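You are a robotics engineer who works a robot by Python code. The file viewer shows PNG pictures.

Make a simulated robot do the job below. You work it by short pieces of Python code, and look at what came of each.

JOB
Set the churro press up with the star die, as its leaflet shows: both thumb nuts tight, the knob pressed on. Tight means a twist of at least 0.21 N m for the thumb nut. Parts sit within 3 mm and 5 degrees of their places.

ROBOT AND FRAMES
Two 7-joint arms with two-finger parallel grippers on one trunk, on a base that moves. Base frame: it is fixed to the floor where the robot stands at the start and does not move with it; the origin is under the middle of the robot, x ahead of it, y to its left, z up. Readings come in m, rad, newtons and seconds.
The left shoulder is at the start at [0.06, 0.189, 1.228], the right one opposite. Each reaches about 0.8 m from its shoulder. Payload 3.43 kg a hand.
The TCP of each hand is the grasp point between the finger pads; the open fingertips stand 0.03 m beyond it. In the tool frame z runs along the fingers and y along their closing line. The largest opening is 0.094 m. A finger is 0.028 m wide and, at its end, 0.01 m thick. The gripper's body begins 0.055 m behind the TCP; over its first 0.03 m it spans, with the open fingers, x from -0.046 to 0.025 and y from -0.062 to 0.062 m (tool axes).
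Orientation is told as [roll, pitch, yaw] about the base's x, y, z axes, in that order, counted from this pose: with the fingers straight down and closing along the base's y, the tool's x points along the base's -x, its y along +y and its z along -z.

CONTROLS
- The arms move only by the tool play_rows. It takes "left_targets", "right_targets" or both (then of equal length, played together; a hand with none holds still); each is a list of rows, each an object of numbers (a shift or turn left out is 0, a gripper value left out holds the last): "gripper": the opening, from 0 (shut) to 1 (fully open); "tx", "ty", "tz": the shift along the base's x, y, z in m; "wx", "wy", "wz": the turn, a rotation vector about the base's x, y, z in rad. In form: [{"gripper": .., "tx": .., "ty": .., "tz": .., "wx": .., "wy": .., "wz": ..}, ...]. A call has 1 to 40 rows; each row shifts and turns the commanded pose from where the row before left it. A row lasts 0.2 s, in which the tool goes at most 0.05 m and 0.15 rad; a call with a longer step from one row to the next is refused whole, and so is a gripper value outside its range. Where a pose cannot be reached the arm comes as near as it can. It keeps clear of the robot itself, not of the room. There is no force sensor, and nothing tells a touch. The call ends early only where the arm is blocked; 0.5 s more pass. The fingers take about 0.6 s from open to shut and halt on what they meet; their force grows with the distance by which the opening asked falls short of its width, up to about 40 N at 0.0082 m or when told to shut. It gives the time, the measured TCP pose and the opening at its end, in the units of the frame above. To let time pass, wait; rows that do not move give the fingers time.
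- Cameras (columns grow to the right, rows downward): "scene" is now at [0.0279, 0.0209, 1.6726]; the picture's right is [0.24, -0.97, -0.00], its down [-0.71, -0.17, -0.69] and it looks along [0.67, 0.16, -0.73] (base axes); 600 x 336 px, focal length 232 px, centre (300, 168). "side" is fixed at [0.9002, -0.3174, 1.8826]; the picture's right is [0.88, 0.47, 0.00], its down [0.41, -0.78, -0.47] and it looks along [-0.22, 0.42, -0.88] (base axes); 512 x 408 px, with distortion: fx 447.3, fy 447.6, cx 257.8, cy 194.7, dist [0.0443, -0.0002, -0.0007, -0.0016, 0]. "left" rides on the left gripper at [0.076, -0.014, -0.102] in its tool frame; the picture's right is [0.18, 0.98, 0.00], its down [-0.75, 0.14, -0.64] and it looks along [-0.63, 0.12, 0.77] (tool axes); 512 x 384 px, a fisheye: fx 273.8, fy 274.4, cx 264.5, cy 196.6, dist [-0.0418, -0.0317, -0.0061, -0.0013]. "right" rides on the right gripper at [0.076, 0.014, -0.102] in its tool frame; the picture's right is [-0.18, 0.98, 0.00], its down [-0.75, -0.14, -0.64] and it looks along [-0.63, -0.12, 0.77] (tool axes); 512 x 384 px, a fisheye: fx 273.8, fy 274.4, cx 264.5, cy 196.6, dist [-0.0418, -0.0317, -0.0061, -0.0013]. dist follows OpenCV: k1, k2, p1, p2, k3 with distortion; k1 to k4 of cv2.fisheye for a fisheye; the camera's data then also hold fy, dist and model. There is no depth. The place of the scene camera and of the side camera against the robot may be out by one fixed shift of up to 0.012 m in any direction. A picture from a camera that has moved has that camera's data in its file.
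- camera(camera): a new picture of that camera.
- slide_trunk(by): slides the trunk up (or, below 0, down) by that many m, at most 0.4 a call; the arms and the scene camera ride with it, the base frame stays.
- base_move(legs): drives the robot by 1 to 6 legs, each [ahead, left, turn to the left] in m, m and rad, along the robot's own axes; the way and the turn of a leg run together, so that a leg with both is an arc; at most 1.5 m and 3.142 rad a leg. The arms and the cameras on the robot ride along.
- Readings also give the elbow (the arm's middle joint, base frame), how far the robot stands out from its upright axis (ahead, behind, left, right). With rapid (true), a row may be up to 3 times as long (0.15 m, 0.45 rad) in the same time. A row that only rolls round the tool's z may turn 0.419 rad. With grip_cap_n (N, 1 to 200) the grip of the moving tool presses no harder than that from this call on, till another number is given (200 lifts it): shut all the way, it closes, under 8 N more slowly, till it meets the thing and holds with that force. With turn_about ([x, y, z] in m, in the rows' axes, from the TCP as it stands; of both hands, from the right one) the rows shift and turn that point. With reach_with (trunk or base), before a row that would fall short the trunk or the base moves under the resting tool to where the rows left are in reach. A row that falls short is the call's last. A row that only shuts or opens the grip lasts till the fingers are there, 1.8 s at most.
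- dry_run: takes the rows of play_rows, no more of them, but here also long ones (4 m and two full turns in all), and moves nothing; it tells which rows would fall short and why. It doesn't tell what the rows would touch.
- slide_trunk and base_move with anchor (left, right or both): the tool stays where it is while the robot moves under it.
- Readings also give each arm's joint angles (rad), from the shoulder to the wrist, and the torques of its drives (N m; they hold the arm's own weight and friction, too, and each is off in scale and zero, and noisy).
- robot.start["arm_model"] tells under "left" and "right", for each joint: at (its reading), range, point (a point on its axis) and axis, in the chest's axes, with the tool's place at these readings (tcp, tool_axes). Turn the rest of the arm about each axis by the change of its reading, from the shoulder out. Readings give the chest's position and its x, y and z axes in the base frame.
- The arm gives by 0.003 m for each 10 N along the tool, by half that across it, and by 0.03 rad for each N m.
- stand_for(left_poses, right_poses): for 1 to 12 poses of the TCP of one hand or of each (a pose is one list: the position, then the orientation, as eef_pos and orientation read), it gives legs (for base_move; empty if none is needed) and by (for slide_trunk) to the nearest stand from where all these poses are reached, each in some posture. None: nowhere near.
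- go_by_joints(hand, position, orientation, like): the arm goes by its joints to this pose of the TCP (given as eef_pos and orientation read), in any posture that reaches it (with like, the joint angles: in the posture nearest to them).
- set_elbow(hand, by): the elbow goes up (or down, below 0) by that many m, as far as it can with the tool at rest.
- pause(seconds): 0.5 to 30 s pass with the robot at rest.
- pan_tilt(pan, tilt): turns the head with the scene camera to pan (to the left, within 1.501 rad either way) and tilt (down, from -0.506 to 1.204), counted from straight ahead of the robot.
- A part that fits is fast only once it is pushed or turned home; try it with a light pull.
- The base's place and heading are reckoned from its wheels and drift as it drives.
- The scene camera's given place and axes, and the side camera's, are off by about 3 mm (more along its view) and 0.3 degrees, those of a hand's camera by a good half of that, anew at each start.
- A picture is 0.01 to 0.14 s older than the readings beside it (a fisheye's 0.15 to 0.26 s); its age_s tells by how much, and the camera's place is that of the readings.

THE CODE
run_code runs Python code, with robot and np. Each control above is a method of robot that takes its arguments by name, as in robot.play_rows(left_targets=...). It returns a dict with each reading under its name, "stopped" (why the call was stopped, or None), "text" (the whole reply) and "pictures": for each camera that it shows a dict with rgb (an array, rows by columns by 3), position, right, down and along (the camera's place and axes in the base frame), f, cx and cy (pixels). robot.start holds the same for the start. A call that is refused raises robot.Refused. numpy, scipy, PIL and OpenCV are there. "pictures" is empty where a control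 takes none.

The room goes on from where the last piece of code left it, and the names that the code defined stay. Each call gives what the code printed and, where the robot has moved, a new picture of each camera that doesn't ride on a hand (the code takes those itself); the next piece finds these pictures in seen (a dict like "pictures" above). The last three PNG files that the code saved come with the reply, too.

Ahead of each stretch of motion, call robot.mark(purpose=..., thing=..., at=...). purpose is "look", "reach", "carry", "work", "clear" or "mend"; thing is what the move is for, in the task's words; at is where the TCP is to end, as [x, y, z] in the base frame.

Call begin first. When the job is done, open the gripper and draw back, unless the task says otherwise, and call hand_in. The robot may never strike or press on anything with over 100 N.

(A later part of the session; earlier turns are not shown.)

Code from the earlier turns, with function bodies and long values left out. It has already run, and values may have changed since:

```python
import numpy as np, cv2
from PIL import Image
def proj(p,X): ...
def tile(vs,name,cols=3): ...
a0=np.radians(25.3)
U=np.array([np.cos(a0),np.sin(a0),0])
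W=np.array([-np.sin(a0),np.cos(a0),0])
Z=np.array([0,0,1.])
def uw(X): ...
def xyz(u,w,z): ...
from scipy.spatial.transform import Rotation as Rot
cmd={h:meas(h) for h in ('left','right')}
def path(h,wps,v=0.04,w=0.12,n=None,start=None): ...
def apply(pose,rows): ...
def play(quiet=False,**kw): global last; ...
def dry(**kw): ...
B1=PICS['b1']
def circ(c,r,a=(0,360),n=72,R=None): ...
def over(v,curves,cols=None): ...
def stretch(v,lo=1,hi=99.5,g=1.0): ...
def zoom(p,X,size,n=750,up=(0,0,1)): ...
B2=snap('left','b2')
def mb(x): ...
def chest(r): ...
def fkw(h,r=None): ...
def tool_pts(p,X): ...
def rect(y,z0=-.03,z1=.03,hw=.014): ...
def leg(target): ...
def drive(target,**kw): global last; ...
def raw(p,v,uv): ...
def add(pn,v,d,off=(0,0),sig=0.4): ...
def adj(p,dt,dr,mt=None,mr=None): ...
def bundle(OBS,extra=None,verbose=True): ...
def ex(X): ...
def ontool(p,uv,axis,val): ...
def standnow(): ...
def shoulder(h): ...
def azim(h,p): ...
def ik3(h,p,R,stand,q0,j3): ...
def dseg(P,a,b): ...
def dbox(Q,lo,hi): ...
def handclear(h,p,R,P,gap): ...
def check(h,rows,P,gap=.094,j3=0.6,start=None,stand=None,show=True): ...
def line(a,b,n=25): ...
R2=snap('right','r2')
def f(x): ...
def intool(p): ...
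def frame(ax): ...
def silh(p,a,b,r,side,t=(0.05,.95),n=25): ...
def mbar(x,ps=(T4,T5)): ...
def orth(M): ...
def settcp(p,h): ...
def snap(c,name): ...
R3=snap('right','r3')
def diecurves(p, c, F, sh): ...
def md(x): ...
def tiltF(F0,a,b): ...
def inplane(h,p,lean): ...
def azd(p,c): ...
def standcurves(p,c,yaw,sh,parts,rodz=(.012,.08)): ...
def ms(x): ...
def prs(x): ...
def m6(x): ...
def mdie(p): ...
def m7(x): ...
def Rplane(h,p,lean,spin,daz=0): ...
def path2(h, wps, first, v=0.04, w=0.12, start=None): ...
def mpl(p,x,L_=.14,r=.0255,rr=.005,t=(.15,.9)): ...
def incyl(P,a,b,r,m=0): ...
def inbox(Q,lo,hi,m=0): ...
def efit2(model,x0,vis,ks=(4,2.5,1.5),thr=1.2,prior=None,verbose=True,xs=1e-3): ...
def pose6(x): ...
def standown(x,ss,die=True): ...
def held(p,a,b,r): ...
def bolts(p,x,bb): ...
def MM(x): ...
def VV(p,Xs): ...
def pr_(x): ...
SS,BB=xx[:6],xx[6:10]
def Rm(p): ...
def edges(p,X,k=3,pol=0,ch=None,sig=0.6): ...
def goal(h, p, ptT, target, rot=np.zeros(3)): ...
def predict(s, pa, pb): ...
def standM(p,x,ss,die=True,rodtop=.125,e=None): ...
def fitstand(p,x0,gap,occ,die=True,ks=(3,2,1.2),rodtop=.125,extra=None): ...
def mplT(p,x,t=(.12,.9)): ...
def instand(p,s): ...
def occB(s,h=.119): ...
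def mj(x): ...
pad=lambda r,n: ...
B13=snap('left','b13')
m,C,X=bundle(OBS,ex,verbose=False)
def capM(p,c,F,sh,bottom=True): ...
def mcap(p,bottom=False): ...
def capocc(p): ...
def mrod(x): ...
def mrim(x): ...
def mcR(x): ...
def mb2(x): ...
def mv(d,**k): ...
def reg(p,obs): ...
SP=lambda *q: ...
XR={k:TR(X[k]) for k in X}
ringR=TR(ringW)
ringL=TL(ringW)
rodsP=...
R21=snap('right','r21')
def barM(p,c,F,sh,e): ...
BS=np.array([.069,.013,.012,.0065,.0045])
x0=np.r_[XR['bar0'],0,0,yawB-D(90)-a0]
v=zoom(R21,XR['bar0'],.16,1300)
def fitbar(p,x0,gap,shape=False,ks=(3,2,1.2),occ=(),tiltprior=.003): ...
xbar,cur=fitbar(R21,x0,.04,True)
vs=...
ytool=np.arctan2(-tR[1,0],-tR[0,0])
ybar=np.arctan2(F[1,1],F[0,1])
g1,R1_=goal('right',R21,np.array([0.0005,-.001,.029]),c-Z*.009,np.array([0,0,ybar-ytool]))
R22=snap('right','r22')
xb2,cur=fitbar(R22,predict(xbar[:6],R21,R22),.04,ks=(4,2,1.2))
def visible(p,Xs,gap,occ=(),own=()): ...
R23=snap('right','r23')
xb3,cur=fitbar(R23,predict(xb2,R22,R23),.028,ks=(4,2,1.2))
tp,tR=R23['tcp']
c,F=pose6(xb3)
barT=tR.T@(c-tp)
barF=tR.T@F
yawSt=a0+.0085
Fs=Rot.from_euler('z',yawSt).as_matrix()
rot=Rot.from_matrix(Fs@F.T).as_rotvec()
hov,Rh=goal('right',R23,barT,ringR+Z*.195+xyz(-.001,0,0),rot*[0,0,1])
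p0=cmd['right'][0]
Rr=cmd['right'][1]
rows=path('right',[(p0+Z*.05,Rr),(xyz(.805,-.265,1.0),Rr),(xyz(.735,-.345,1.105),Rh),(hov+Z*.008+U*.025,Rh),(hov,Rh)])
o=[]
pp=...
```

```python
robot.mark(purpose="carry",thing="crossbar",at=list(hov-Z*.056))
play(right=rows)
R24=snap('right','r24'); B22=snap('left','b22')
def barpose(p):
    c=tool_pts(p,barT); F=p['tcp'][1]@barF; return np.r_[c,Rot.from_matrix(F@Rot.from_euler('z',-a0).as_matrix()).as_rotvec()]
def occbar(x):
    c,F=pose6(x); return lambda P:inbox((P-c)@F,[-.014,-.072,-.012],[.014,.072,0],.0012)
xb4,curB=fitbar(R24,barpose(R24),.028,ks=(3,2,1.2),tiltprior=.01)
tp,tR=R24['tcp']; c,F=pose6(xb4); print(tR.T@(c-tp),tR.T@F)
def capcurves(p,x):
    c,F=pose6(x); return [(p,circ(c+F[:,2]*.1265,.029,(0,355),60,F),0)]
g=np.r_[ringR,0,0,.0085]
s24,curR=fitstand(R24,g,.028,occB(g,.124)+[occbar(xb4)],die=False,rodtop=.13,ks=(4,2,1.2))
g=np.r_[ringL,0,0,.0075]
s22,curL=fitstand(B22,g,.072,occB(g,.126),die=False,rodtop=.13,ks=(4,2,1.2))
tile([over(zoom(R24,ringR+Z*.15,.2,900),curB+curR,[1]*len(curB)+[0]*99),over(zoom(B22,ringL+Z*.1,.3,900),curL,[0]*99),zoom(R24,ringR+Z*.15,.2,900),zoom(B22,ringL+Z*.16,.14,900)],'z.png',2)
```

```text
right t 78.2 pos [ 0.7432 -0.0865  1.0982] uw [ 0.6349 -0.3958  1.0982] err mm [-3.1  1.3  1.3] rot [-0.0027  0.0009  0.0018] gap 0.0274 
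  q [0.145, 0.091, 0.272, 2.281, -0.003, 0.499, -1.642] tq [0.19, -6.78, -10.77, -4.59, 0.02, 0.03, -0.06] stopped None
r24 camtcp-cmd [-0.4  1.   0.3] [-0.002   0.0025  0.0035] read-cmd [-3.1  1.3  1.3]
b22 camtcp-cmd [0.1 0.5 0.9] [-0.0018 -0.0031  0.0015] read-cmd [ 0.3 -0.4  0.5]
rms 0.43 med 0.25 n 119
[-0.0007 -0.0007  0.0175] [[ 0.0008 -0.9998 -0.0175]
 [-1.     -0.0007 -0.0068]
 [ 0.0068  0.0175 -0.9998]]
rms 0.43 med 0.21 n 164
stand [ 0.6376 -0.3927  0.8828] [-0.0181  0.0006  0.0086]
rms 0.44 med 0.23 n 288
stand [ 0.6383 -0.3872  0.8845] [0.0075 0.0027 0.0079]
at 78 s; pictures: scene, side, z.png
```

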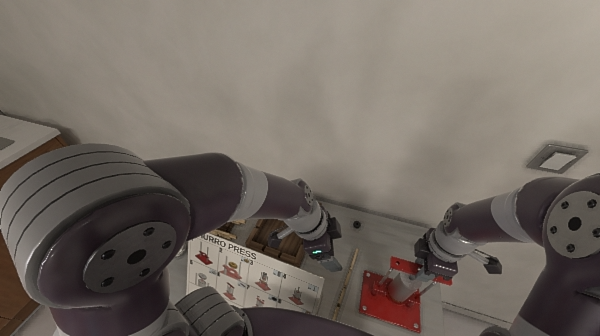

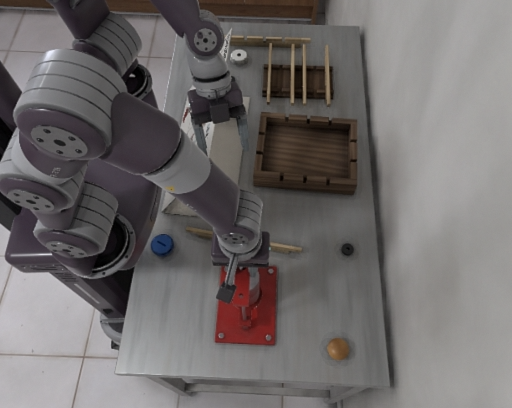

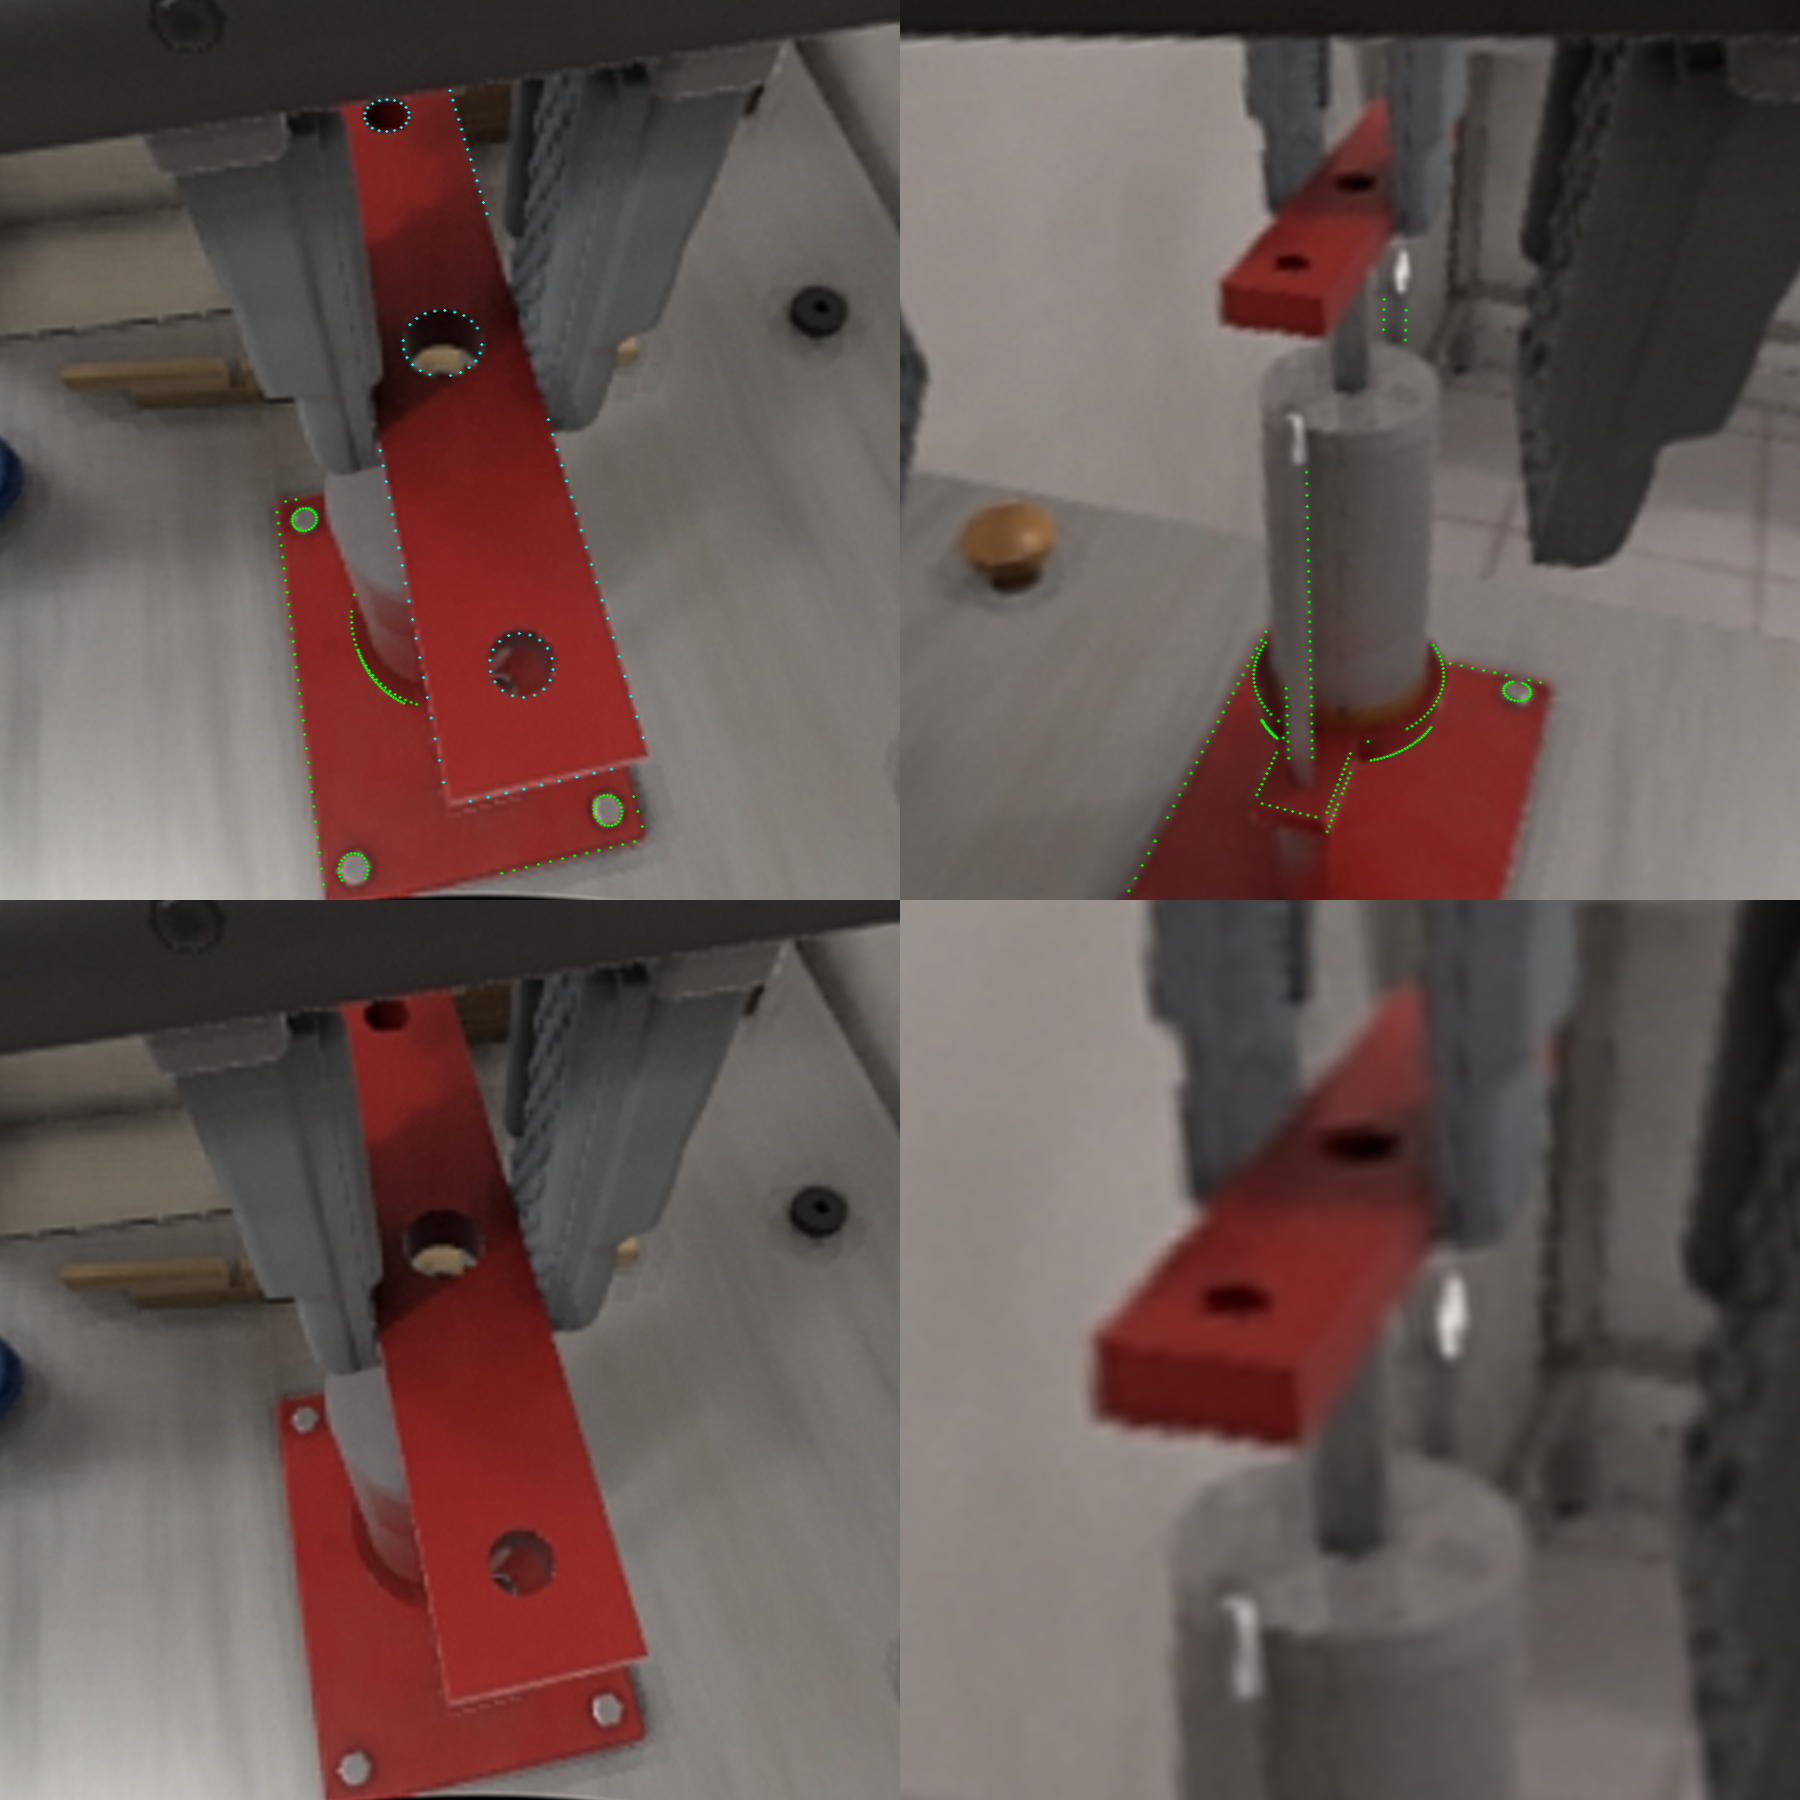

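```python
def topM(p,x,e,cz=.1265,off=(0,-.0005),plunger=True):
    c,F=pose6(x); T=lambda Q:c+np.asarray(Q,float)@F.T; o=[T(circ([*off,cz],.029,(0,357),90))]
    for sd in (1,-1):
        o.append(silh(p,T([0,0,.02]),T([*off,cz-.004]),.029,sd,(0,1),30))
        if plunger: o.append(silh(p,T([*off,cz+.008]),T([*off,.170]),.006,sd,(0,1),16))
    return [(p,a,0) for a in o]
def fitall(p,x0,gap,occ,ks=(3,2,1.2),sig=.003,bias=.004,top=True,extra=None):
    c,F=pose6(x0); e=F.T@(p['position']-c)
    def own(P):
        Q=(P-c)@F; r=np.hypot(Q[...,0],Q[...,1]); z=Q[...,2]
        return ((r<.027)&(z>0)&(z<.125))|((r<.0048)&(z>0)&(z<.174))
    b=p['tcp'][1][:,1]*bias
    def mdl(x): return standM(p,x,SS,False,.13,e)+bolts(p,x,BB)+(topM(p,x,e) if top else [])+(extra(p,x,e) if extra else [])
    x,cur=efit2(mdl,x0,lambda p_,Xs:visible(p_,Xs,gap,occ,[standown(x0,SS,False),own]),ks=ks,prior=lambda x:np.r_[np.repeat((x[3:5]-b[:2])/sig*.3,6),(x[5]-x0[5])/.005*.3])
    c,F=pose6(x); print('stand',uw(x[:3]),x[3:],'top',uw(c+F[:,2]*.15)); return x,[c[1] for c in cur]
s24,curR=fitall(R24,np.r_[ringR,-.004,-.002,.0085],.028,[occbar(xb4)],ks=(4,2,1.2))
s22,curL=fitall(B22,s22,.072,[])
qR=instand(R24,s24); qL=instand(B22,s22)
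def pS(x): return x[:3],Rot.from_rotvec(x[3:6]).as_matrix()
c0=qR['tcp'][0]+qR['tcp'][1]@barT; F0=qR['tcp'][1]@barF; x0=np.r_[c0,Rot.from_matrix(F0).as_rotvec()]; print('by right',x0)
eR,eL=qR['position']-c0,qL['position']-c0
def visb(p,Xs):
    if p is qR: return visible(p,Xs,.028)
    return visible(p,Xs,.072)&((Xs-c0)[:,1]>.02)|((np.hypot(*(Xs-c0)[:,:2].T)<.008))
def mbb(x,ps): return sum([barM(p,*pS(x),BS,e_) for p,e_ in ps],[])
for ps in ([(qR,eR)],[(qL,eL)],[(qR,eR),(qL,eL)]):
    xx,cur=efit2(lambda x:mbb(x,ps),x0,visb,ks=(3,2,1.2),prior=lambda x:np.repeat((x[3:5]-x0[3:5])/.005*.3,4)); print(xx*1e3)
tile([over(zoom(R24,ringR+Z*.15,.2,900),curR,[0]*99),over(zoom(B22,ringL+Z*.1,.22,900),curL,[0]*99),over(zoom(qR,[0,0,.18],.16,900),[c[1] for c in cur if c[0] is qR]+[circ([0,-.056,.151],.003,n=16),circ([0,0,.174],.0045,n=16)],[1]*99),over(zoom(qL,[0,0,.17],.12,900),[c[1] for c in cur if c[0] is qL],[1]*99)],'z.png',2)
```

```text
rms 0.38 med 0.18 n 227
stand [ 0.6372 -0.3935  0.8827] [-0.0045 -0.0009  0.0081] top [ 0.6374 -0.3929  1.0327]
rms 0.44 med 0.24 n 458
stand [ 0.6383 -0.387   0.8849] [0.0062 0.0037 0.0083] top [ 0.6384 -0.3881  1.0349]
by right [ 0.0007 -0.0034  0.1959 -0.0036  0.0006  0.0038]
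rms 0.44 med 0.28 n 125
[  0.43    -3.9671 196.7611  -9.1392   0.9259   1.1091]
rms 0.27 med 0.15 n 105
[ -0.1495  -5.5344 193.1997  -8.3904   1.3646  -0.8148]
rms 0.84 med 0.31 n 223
[  0.2136  -3.0483 194.361   -6.5145   0.5756  16.0953]
at 78 s; pictures: z.png
```

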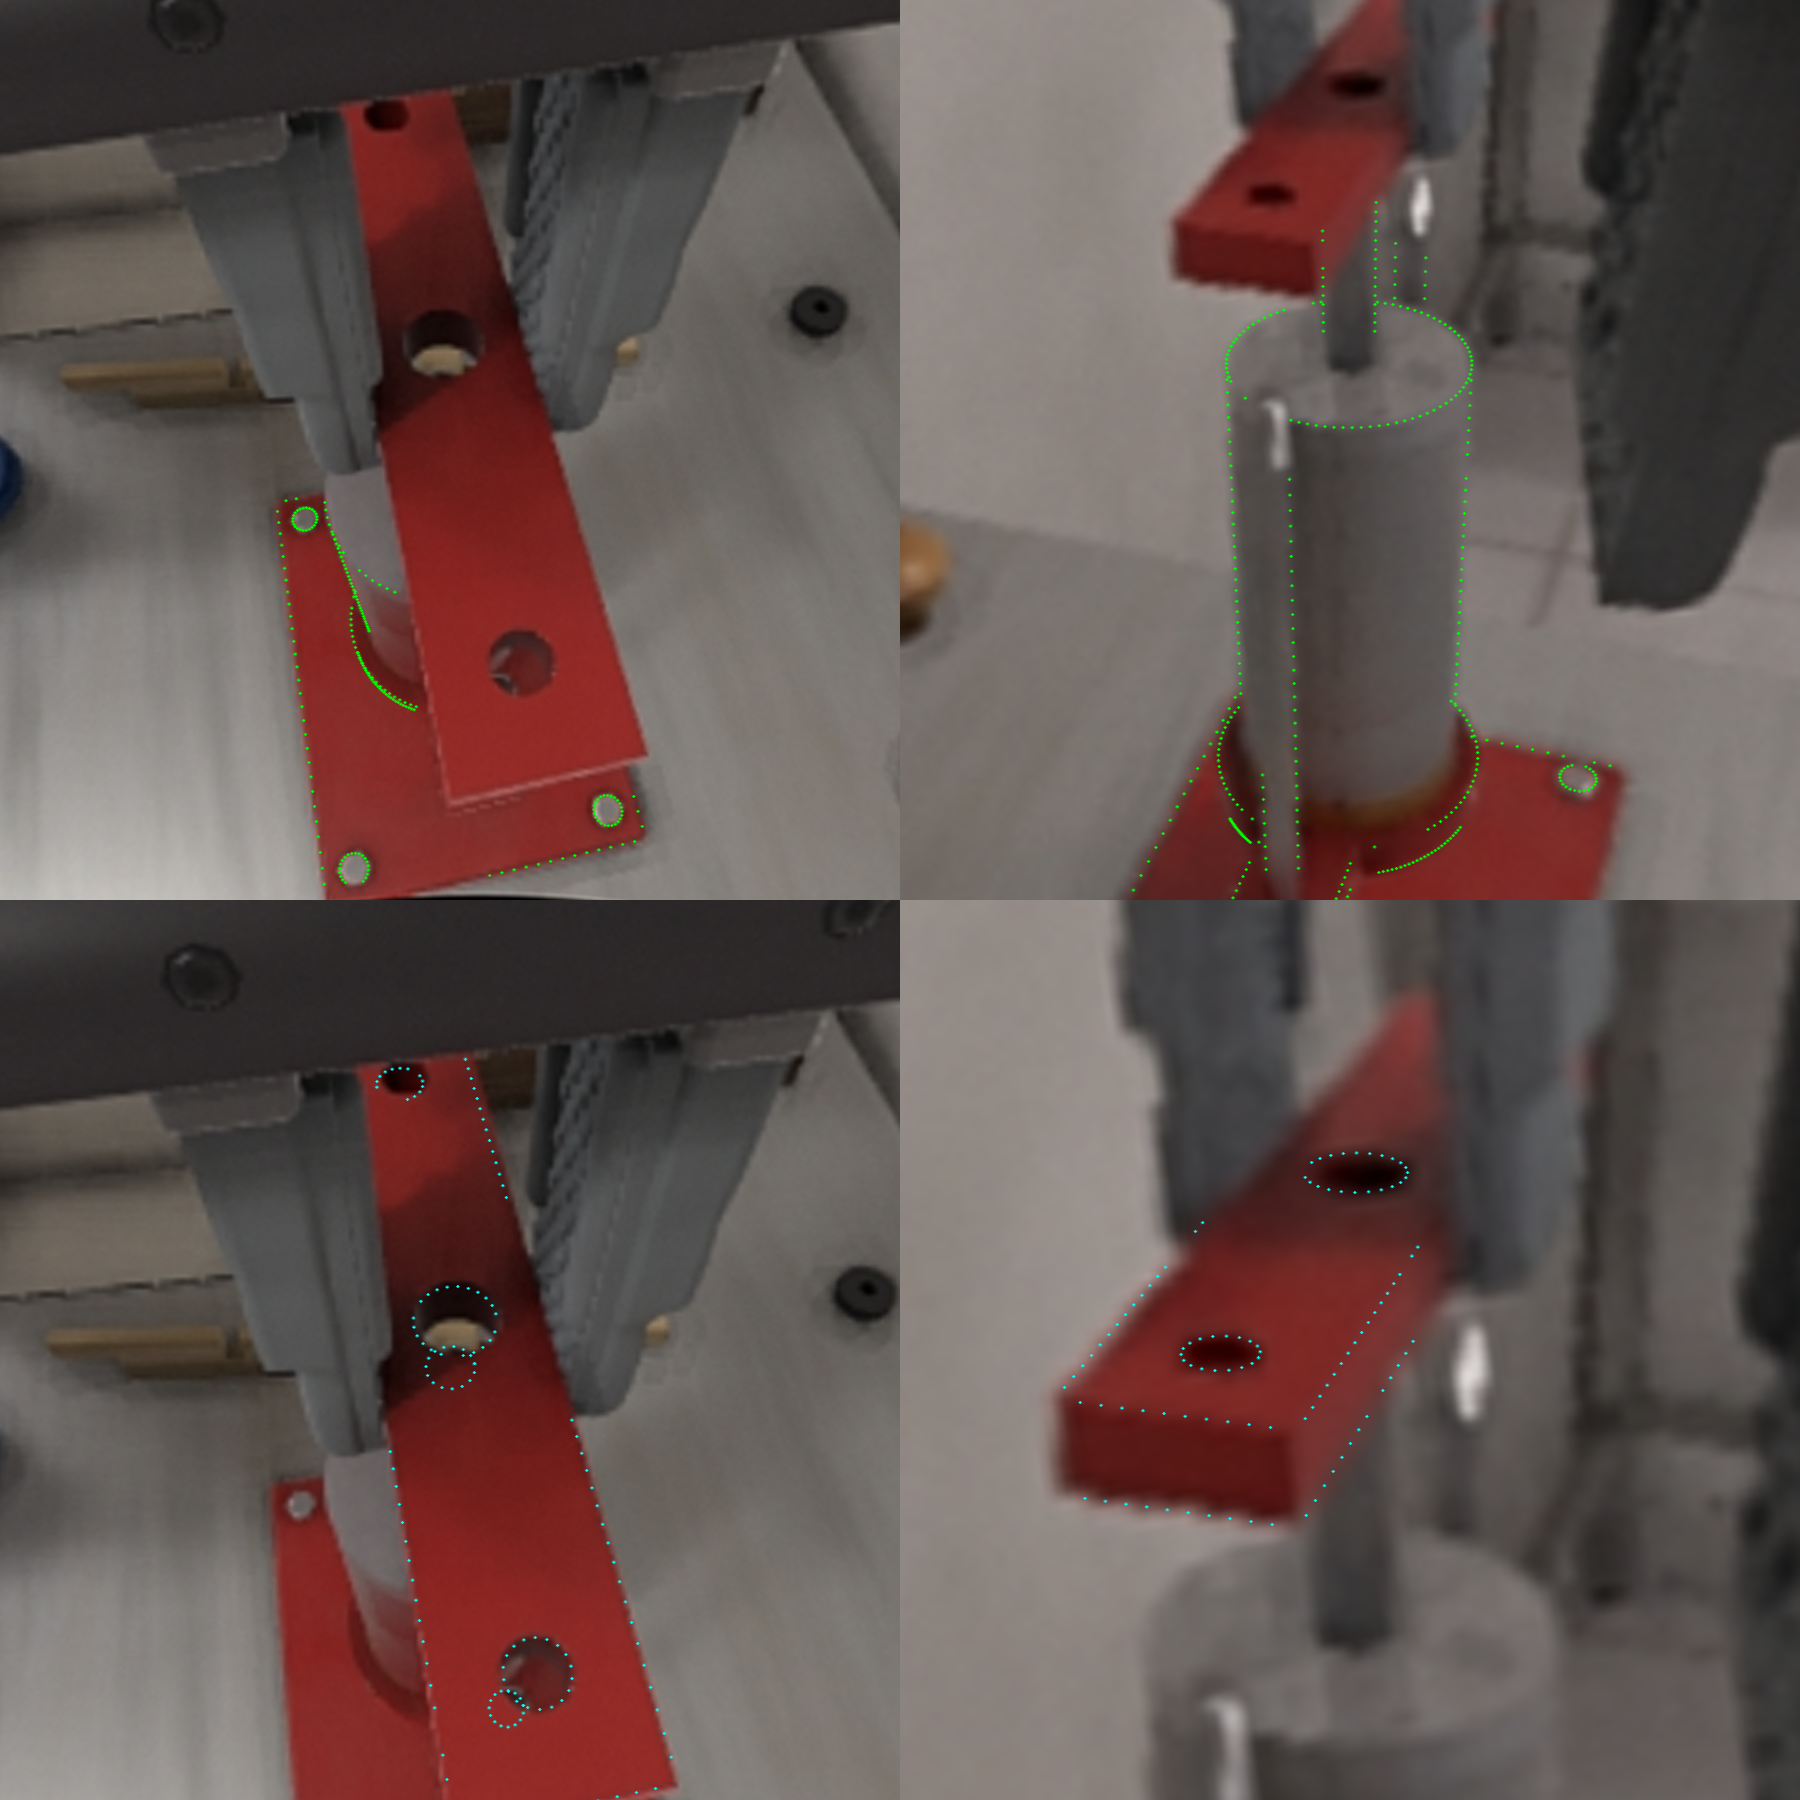

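```python
p0=cmd['right'][0]; Rr=cmd['right'][1]; dl=xyz(-.0003,.0029,0)
Rr2=Rot.from_rotvec(U*.005).as_matrix()@Rr
play(right=path('right',[(p0+dl-Z*.004,Rr2),(p0+dl-Z*.0165,Rr2)],v=.005))
R25=snap('right','r25'); B23=snap('left','b23')
def barstate(pR,pL,sR0,sL0,show=True):
    xb=barpose(pR)
    sR_,cR=fitall(pR,sR0,.028,[occbar(xb)],ks=(4,2,1.2)); qR=instand(pR,sR_)
    c0=qR['tcp'][0]+qR['tcp'][1]@barT; F0=qR['tcp'][1]@barF; x0=np.r_[c0,Rot.from_matrix(F0).as_rotvec()]; print('by right, rigid',x0*1e3)
    cL,FL=pose6(sL0); ob=lambda P:inbox((P-cL)@FL-c0,[-.014,-.072,-.012],[.014,.072,0],.003)
    sL_,cLs=fitall(pL,sL0,.072,[ob]); qL=instand(pL,sL_)
    eR,eL=qR['position']-c0,qL['position']-c0
    def visb(p,Xs):
        if p is qR: return visible(p,Xs,.028,[(np.zeros(3),Z*.174,.006)])
        return visible(p,Xs,.072)&((Xs-c0)[:,1]>.02)
    out=[]
    for q,e_ in ((qR,eR),(qL,eL)):
        xx,cur=efit2(lambda x:barM(q,*pS(x),BS,e_),x0,visb,ks=(3,2,1.2),prior=lambda x:np.repeat((x[3:5]-x0[3:5])/.005*.3,4)); print(xx*1e3); out.append((xx,[c[1] for c in cur]))
    tips=[circ([0,s_*.056,.151],.003,n=16) for s_ in (1,-1)]+[circ([0,-.0005,.174],.0045,n=16)]
    if show: tile([over(zoom(qR,c0,.15,900),out[0][1]+tips,[1]*len(out[0][1])+[0]*3),over(zoom(qL,c0-Z*.02,.12,900),out[1][1]+tips,[1]*len(out[1][1])+[0]*3),stretch(zoom(qR,c0,.15,900),g=.7),zoom(qL,c0-Z*.02,.12,900)],'z.png',2)
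    return sR_,sL_,out
s25,s23,o=barstate(R25,B23,predict(s24,R24,R25),s22)
```

```text
right t 79.9 pos [ 0.7453 -0.0855  1.0829] uw [ 0.6373 -0.3958  1.0829] err mm [ 0.5 -0.2  2.5] rot [0.0054 0.0004 0.0008] gap 0.0274 
  q [0.15, 0.12, 0.304, 2.279, 0.023, 0.433, -1.669] tq [-0.45, -7.03, -10.1, -3.68, -0.09, 0.01, 0.03] stopped None
r25 camtcp-cmd [-0.4  0.3  2.3] [0.0064 0.0009 0.0007] read-cmd [ 0.5 -0.2  2.5]
b23 camtcp-cmd [-0.1  0.5  1.2] [-0.001  -0.0039  0.0012] read-cmd [ 0.1 -0.4  0.7]
rms 0.37 med 0.17 n 186
stand [ 0.6382 -0.3927  0.886 ] [-0.0029 -0.0022  0.0071] top [ 0.6381 -0.3922  1.036 ]
by right, rigid [ -0.3863  -1.3604 178.1618   7.413   -2.6115   2.0122]
rms 0.4 med 0.22 n 399
stand [ 0.6379 -0.3872  0.8863] [0.0072 0.0034 0.0076] top [ 0.6379 -0.3884  1.0363]
rms 0.42 med 0.24 n 120
[ -0.5904  -1.7293 178.7446   2.9088  -2.2402  -0.2289]
rms 0.24 med 0.13 n 89
[  0.431   -4.3454 174.3766   7.7693  -2.0706  -6.198 ]
at 80 s; pictures: scene, side, z.png
```

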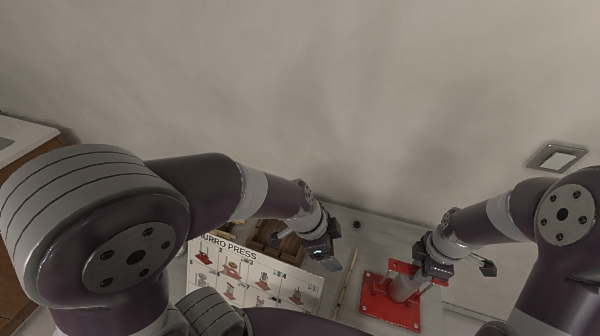

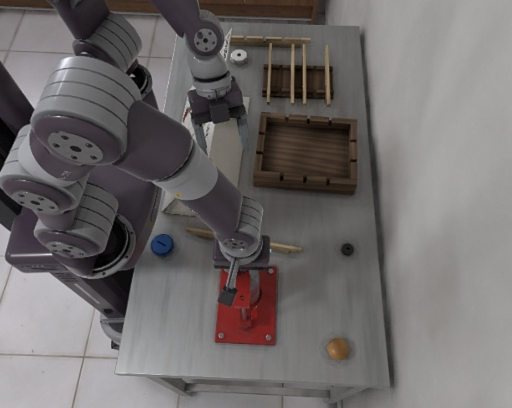

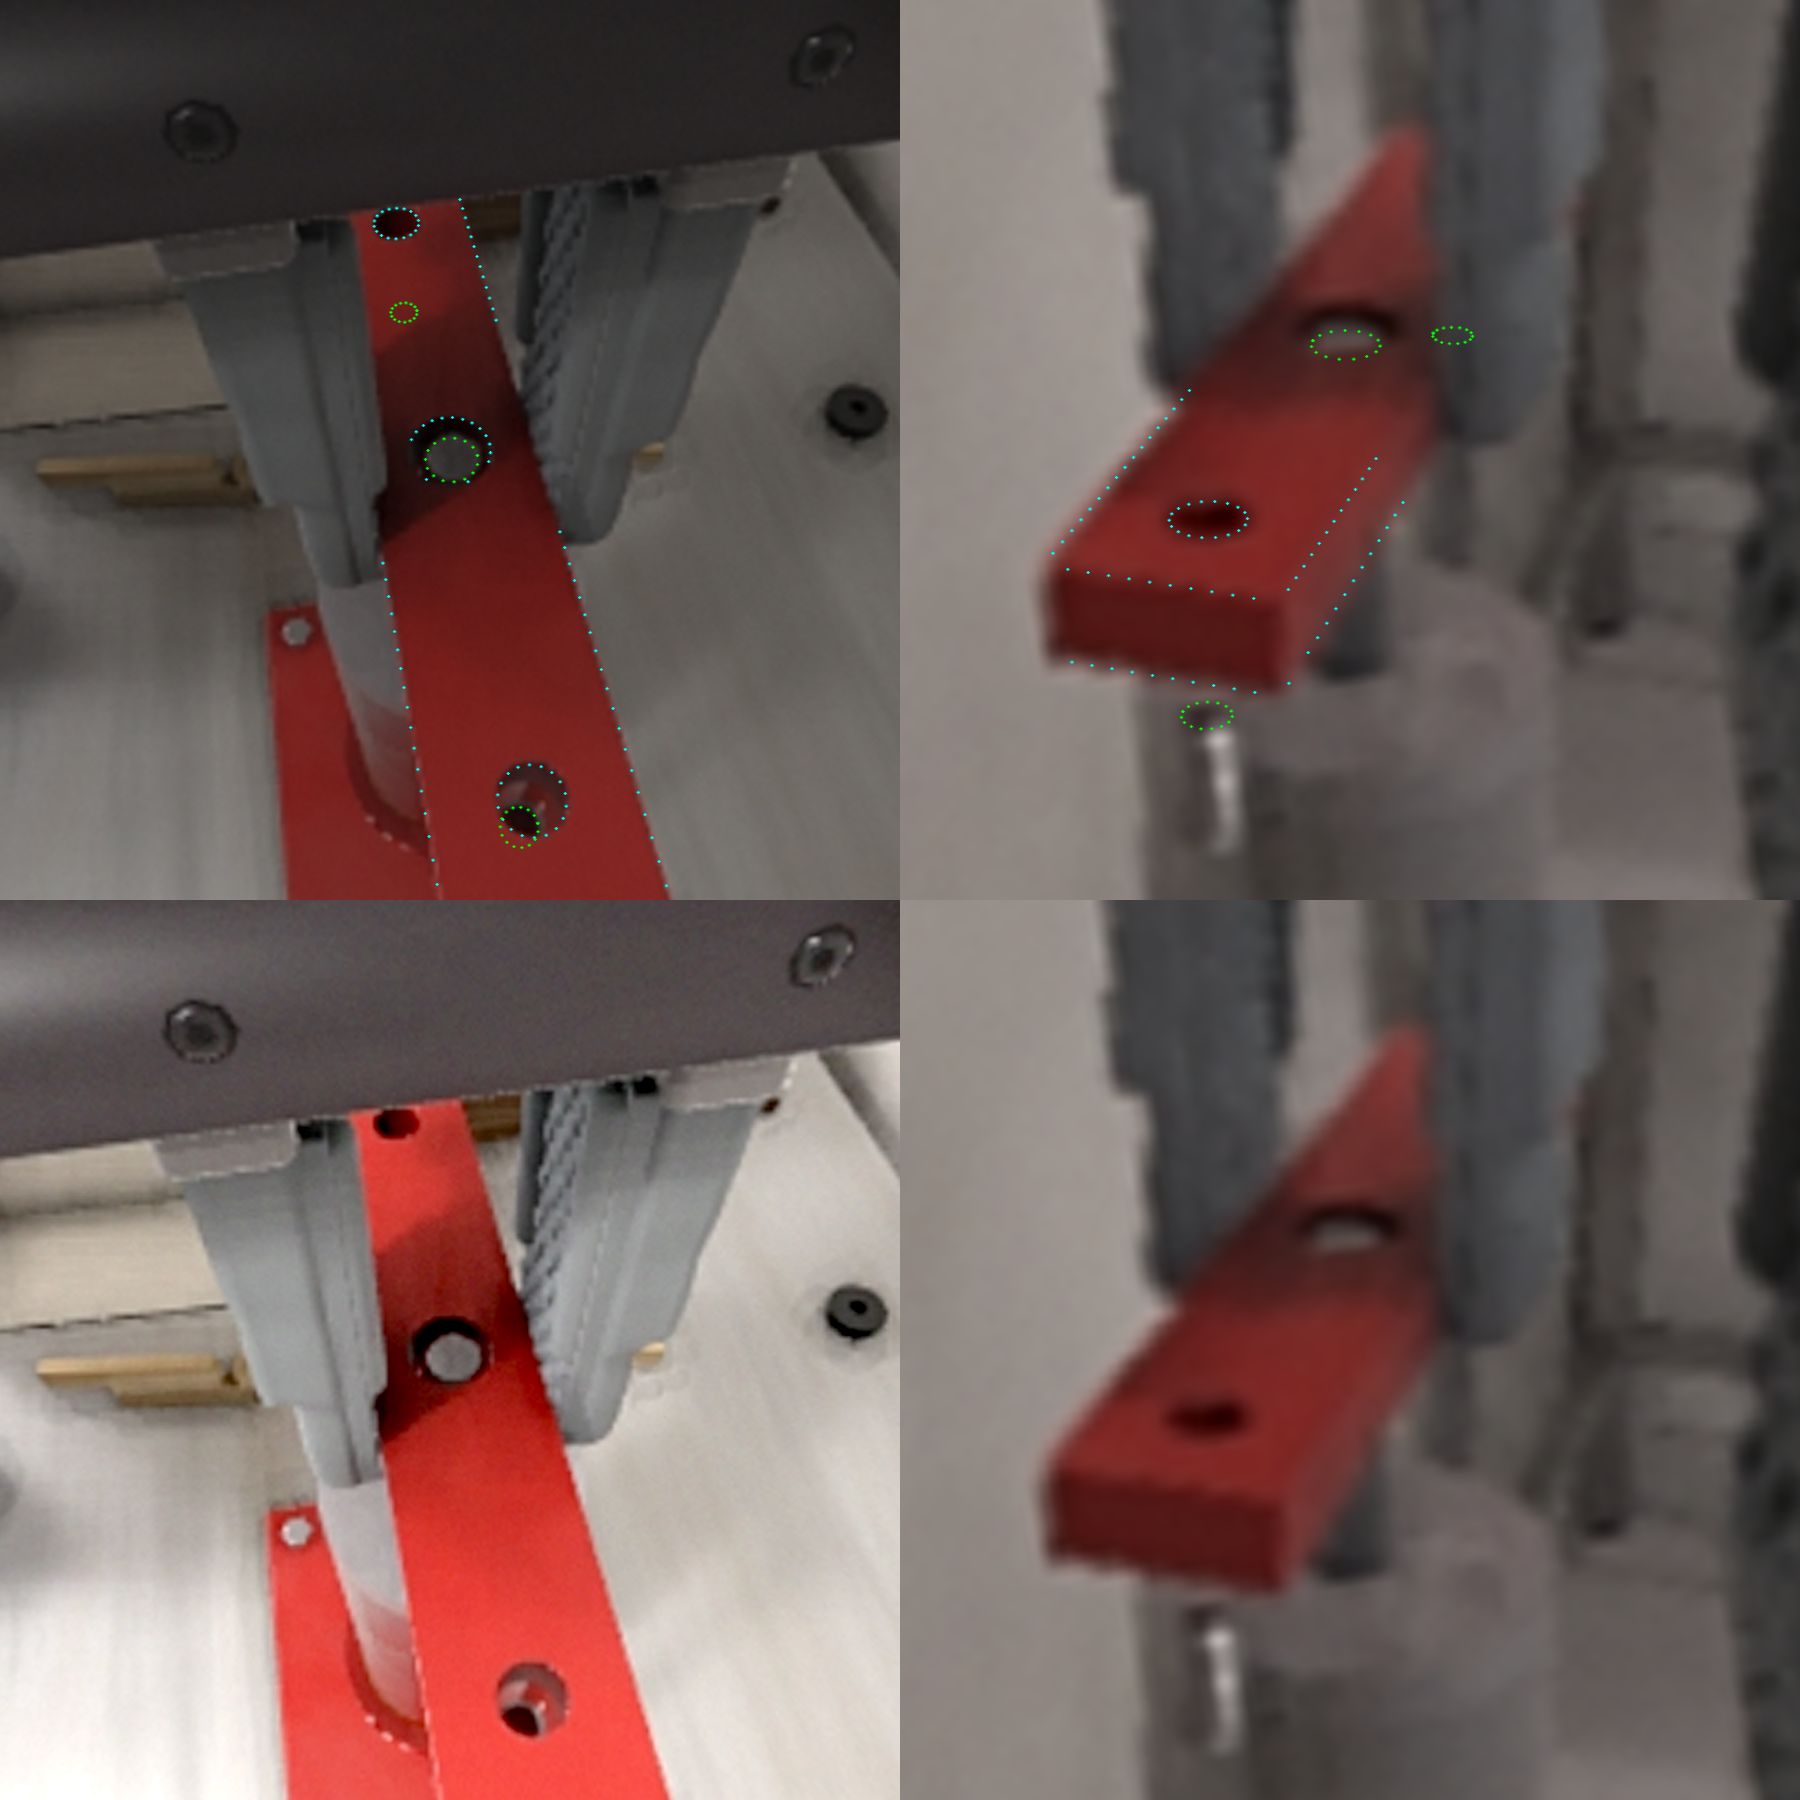

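```python
p0=cmd['right'][0]; Rr=cmd['right'][1]; dl=xyz(.0001,.0010,0)
play(right=path('right',[(p0+dl-Z*.007,Rr),(p0+dl-Z*.0195,Rr)],v=.005))
R26=snap('right','r26'); B24=snap('left','b24')
s26,s24L,o=barstate(R26,B24,predict(s25,R25,R26),s23)
```

```text
right t 81.3 pos [ 0.7439 -0.0846  1.0623] uw [ 0.6364 -0.3944  1.0623] err mm [-0.6 -0.2  1.4] rot [0.0054 0.0004 0.0008] gap 0.0274 
  q [0.148, 0.166, 0.342, 2.271, 0.028, 0.36, -1.674] tq [0.15, -7.01, -9.97, -3.05, 0.02, 0.04, -0.02] stopped None
r26 camtcp-cmd [ 0.4 -0.9  2.8] [ 0.0064 -0.0002  0.0027] read-cmd [-0.6 -0.2  1.4]
b24 camtcp-cmd [-0.1  0.5  1.2] [-0.001  -0.0039  0.0013] read-cmd [ 0.2 -0.4  0.7]
rms 0.41 med 0.19 n 206
stand [ 0.6391 -0.3944  0.8864] [-0.0026 -0.0023  0.0083] top [ 0.6389 -0.3939  1.0364]
by right, rigid [ -0.9626  -0.06   158.7454   6.7205  -3.3994   2.7256]
rms 0.39 med 0.24 n 376
stand [ 0.6379 -0.3871  0.8863] [0.0075 0.0036 0.0083] top [ 0.6379 -0.3884  1.0363]
rms 0.54 med 0.26 n 115
[ -1.162   -0.6697 159.2217   5.3857  -3.0967   1.5321]
rms 0.25 med 0.07 n 90
[  0.6501  -4.759  154.0656   6.487   -3.1509  -1.7206]
at 81 s; pictures: scene, side, z.png
```

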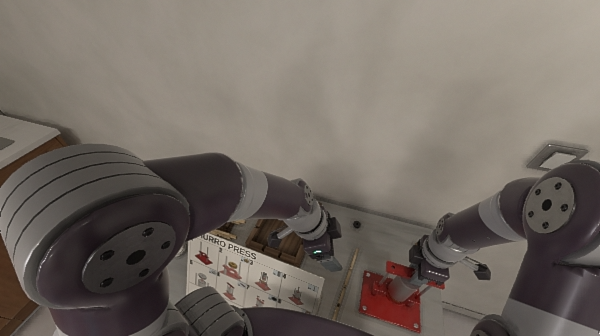

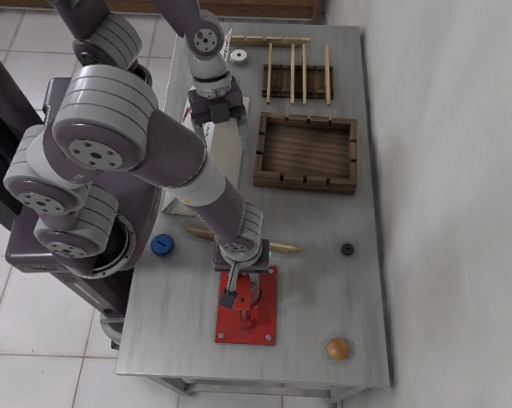

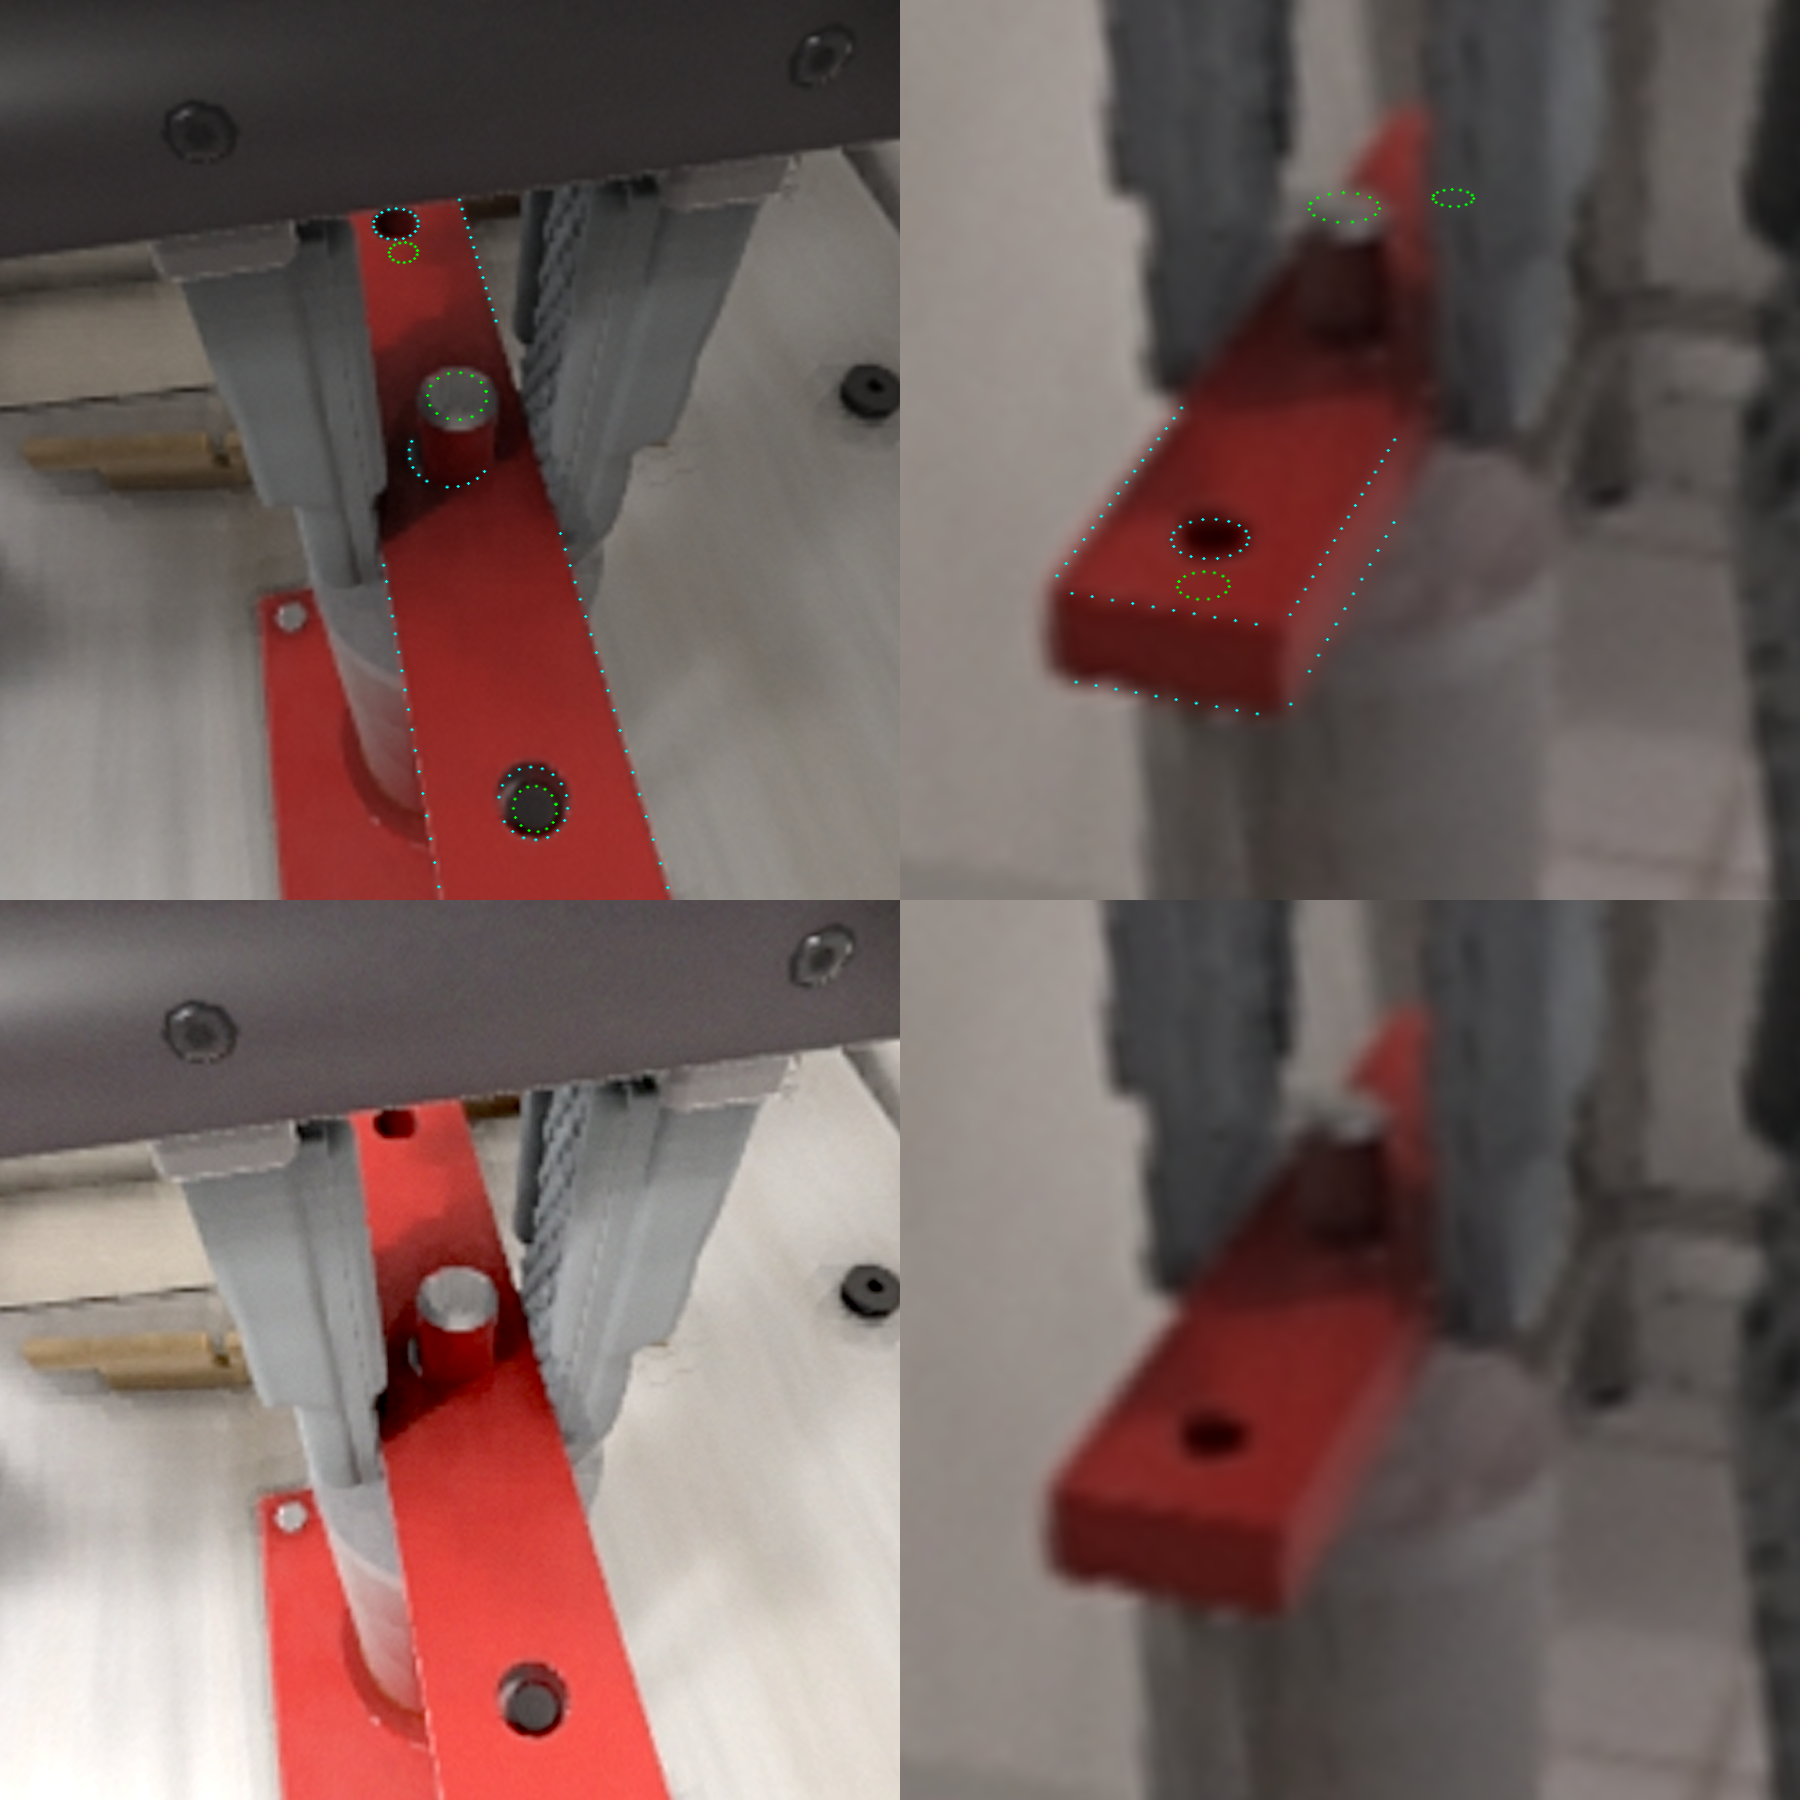

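```python
p0=cmd['right'][0]; dl=xyz(.0007,0,0)
play(right=path('right',[(p0+dl-Z*.008,Rr),(p0+dl-Z*.0202,Rr)],v=.006))
R27=snap('right','r27'); B25=snap('left','b25')
s27,s25L,o=barstate(R27,B25,predict(s26,R26,R27),s24L)
```

```text
right t 82.7 pos [ 0.7436 -0.0843  1.043 ] uw [ 0.6362 -0.394   1.043 ] err mm [-1.5 -0.2  2.3] rot [ 0.004  -0.0036 -0.0012] gap 0.0274 
  q [0.145, 0.215, 0.379, 2.253, 0.024, 0.291, -1.665] tq [-0.43, -5.9, -7.67, -1.53, -0.04, 0.3, 0.02] stopped None
r27 camtcp-cmd [0.9 0.2 3.5] [ 0.0044 -0.0025 -0.0016] read-cmd [-1.5 -0.2  2.3]
b25 camtcp-cmd [-0.9 -0.3  0.4] [-0.0006 -0.004   0.0017] read-cmd [-2.4  1.  -0.1]
rms 0.38 med 0.25 n 187
stand [ 0.6401 -0.3932  0.8867] [-0.0023 -0.0045  0.0077] top [ 0.6397 -0.3927  1.0367]
by right, rigid [ -0.0909  -0.5717 138.9073   4.6713  -2.4533  -0.99  ]
rms 0.37 med 0.22 n 356
stand [ 0.6368 -0.3879  0.8852] [0.0063 0.0037 0.0072] top [ 0.6369 -0.3889  1.0352]
rms 0.69 med 0.32 n 87
[ -0.3596  -1.4156 141.384  -16.4722  -3.1262   4.8502]
rms 0.25 med 0.09 n 88
[  1.4117  -4.382  135.3051   4.3596  -2.2193   1.3857]
at 83 s; pictures: scene, side, z.png
```

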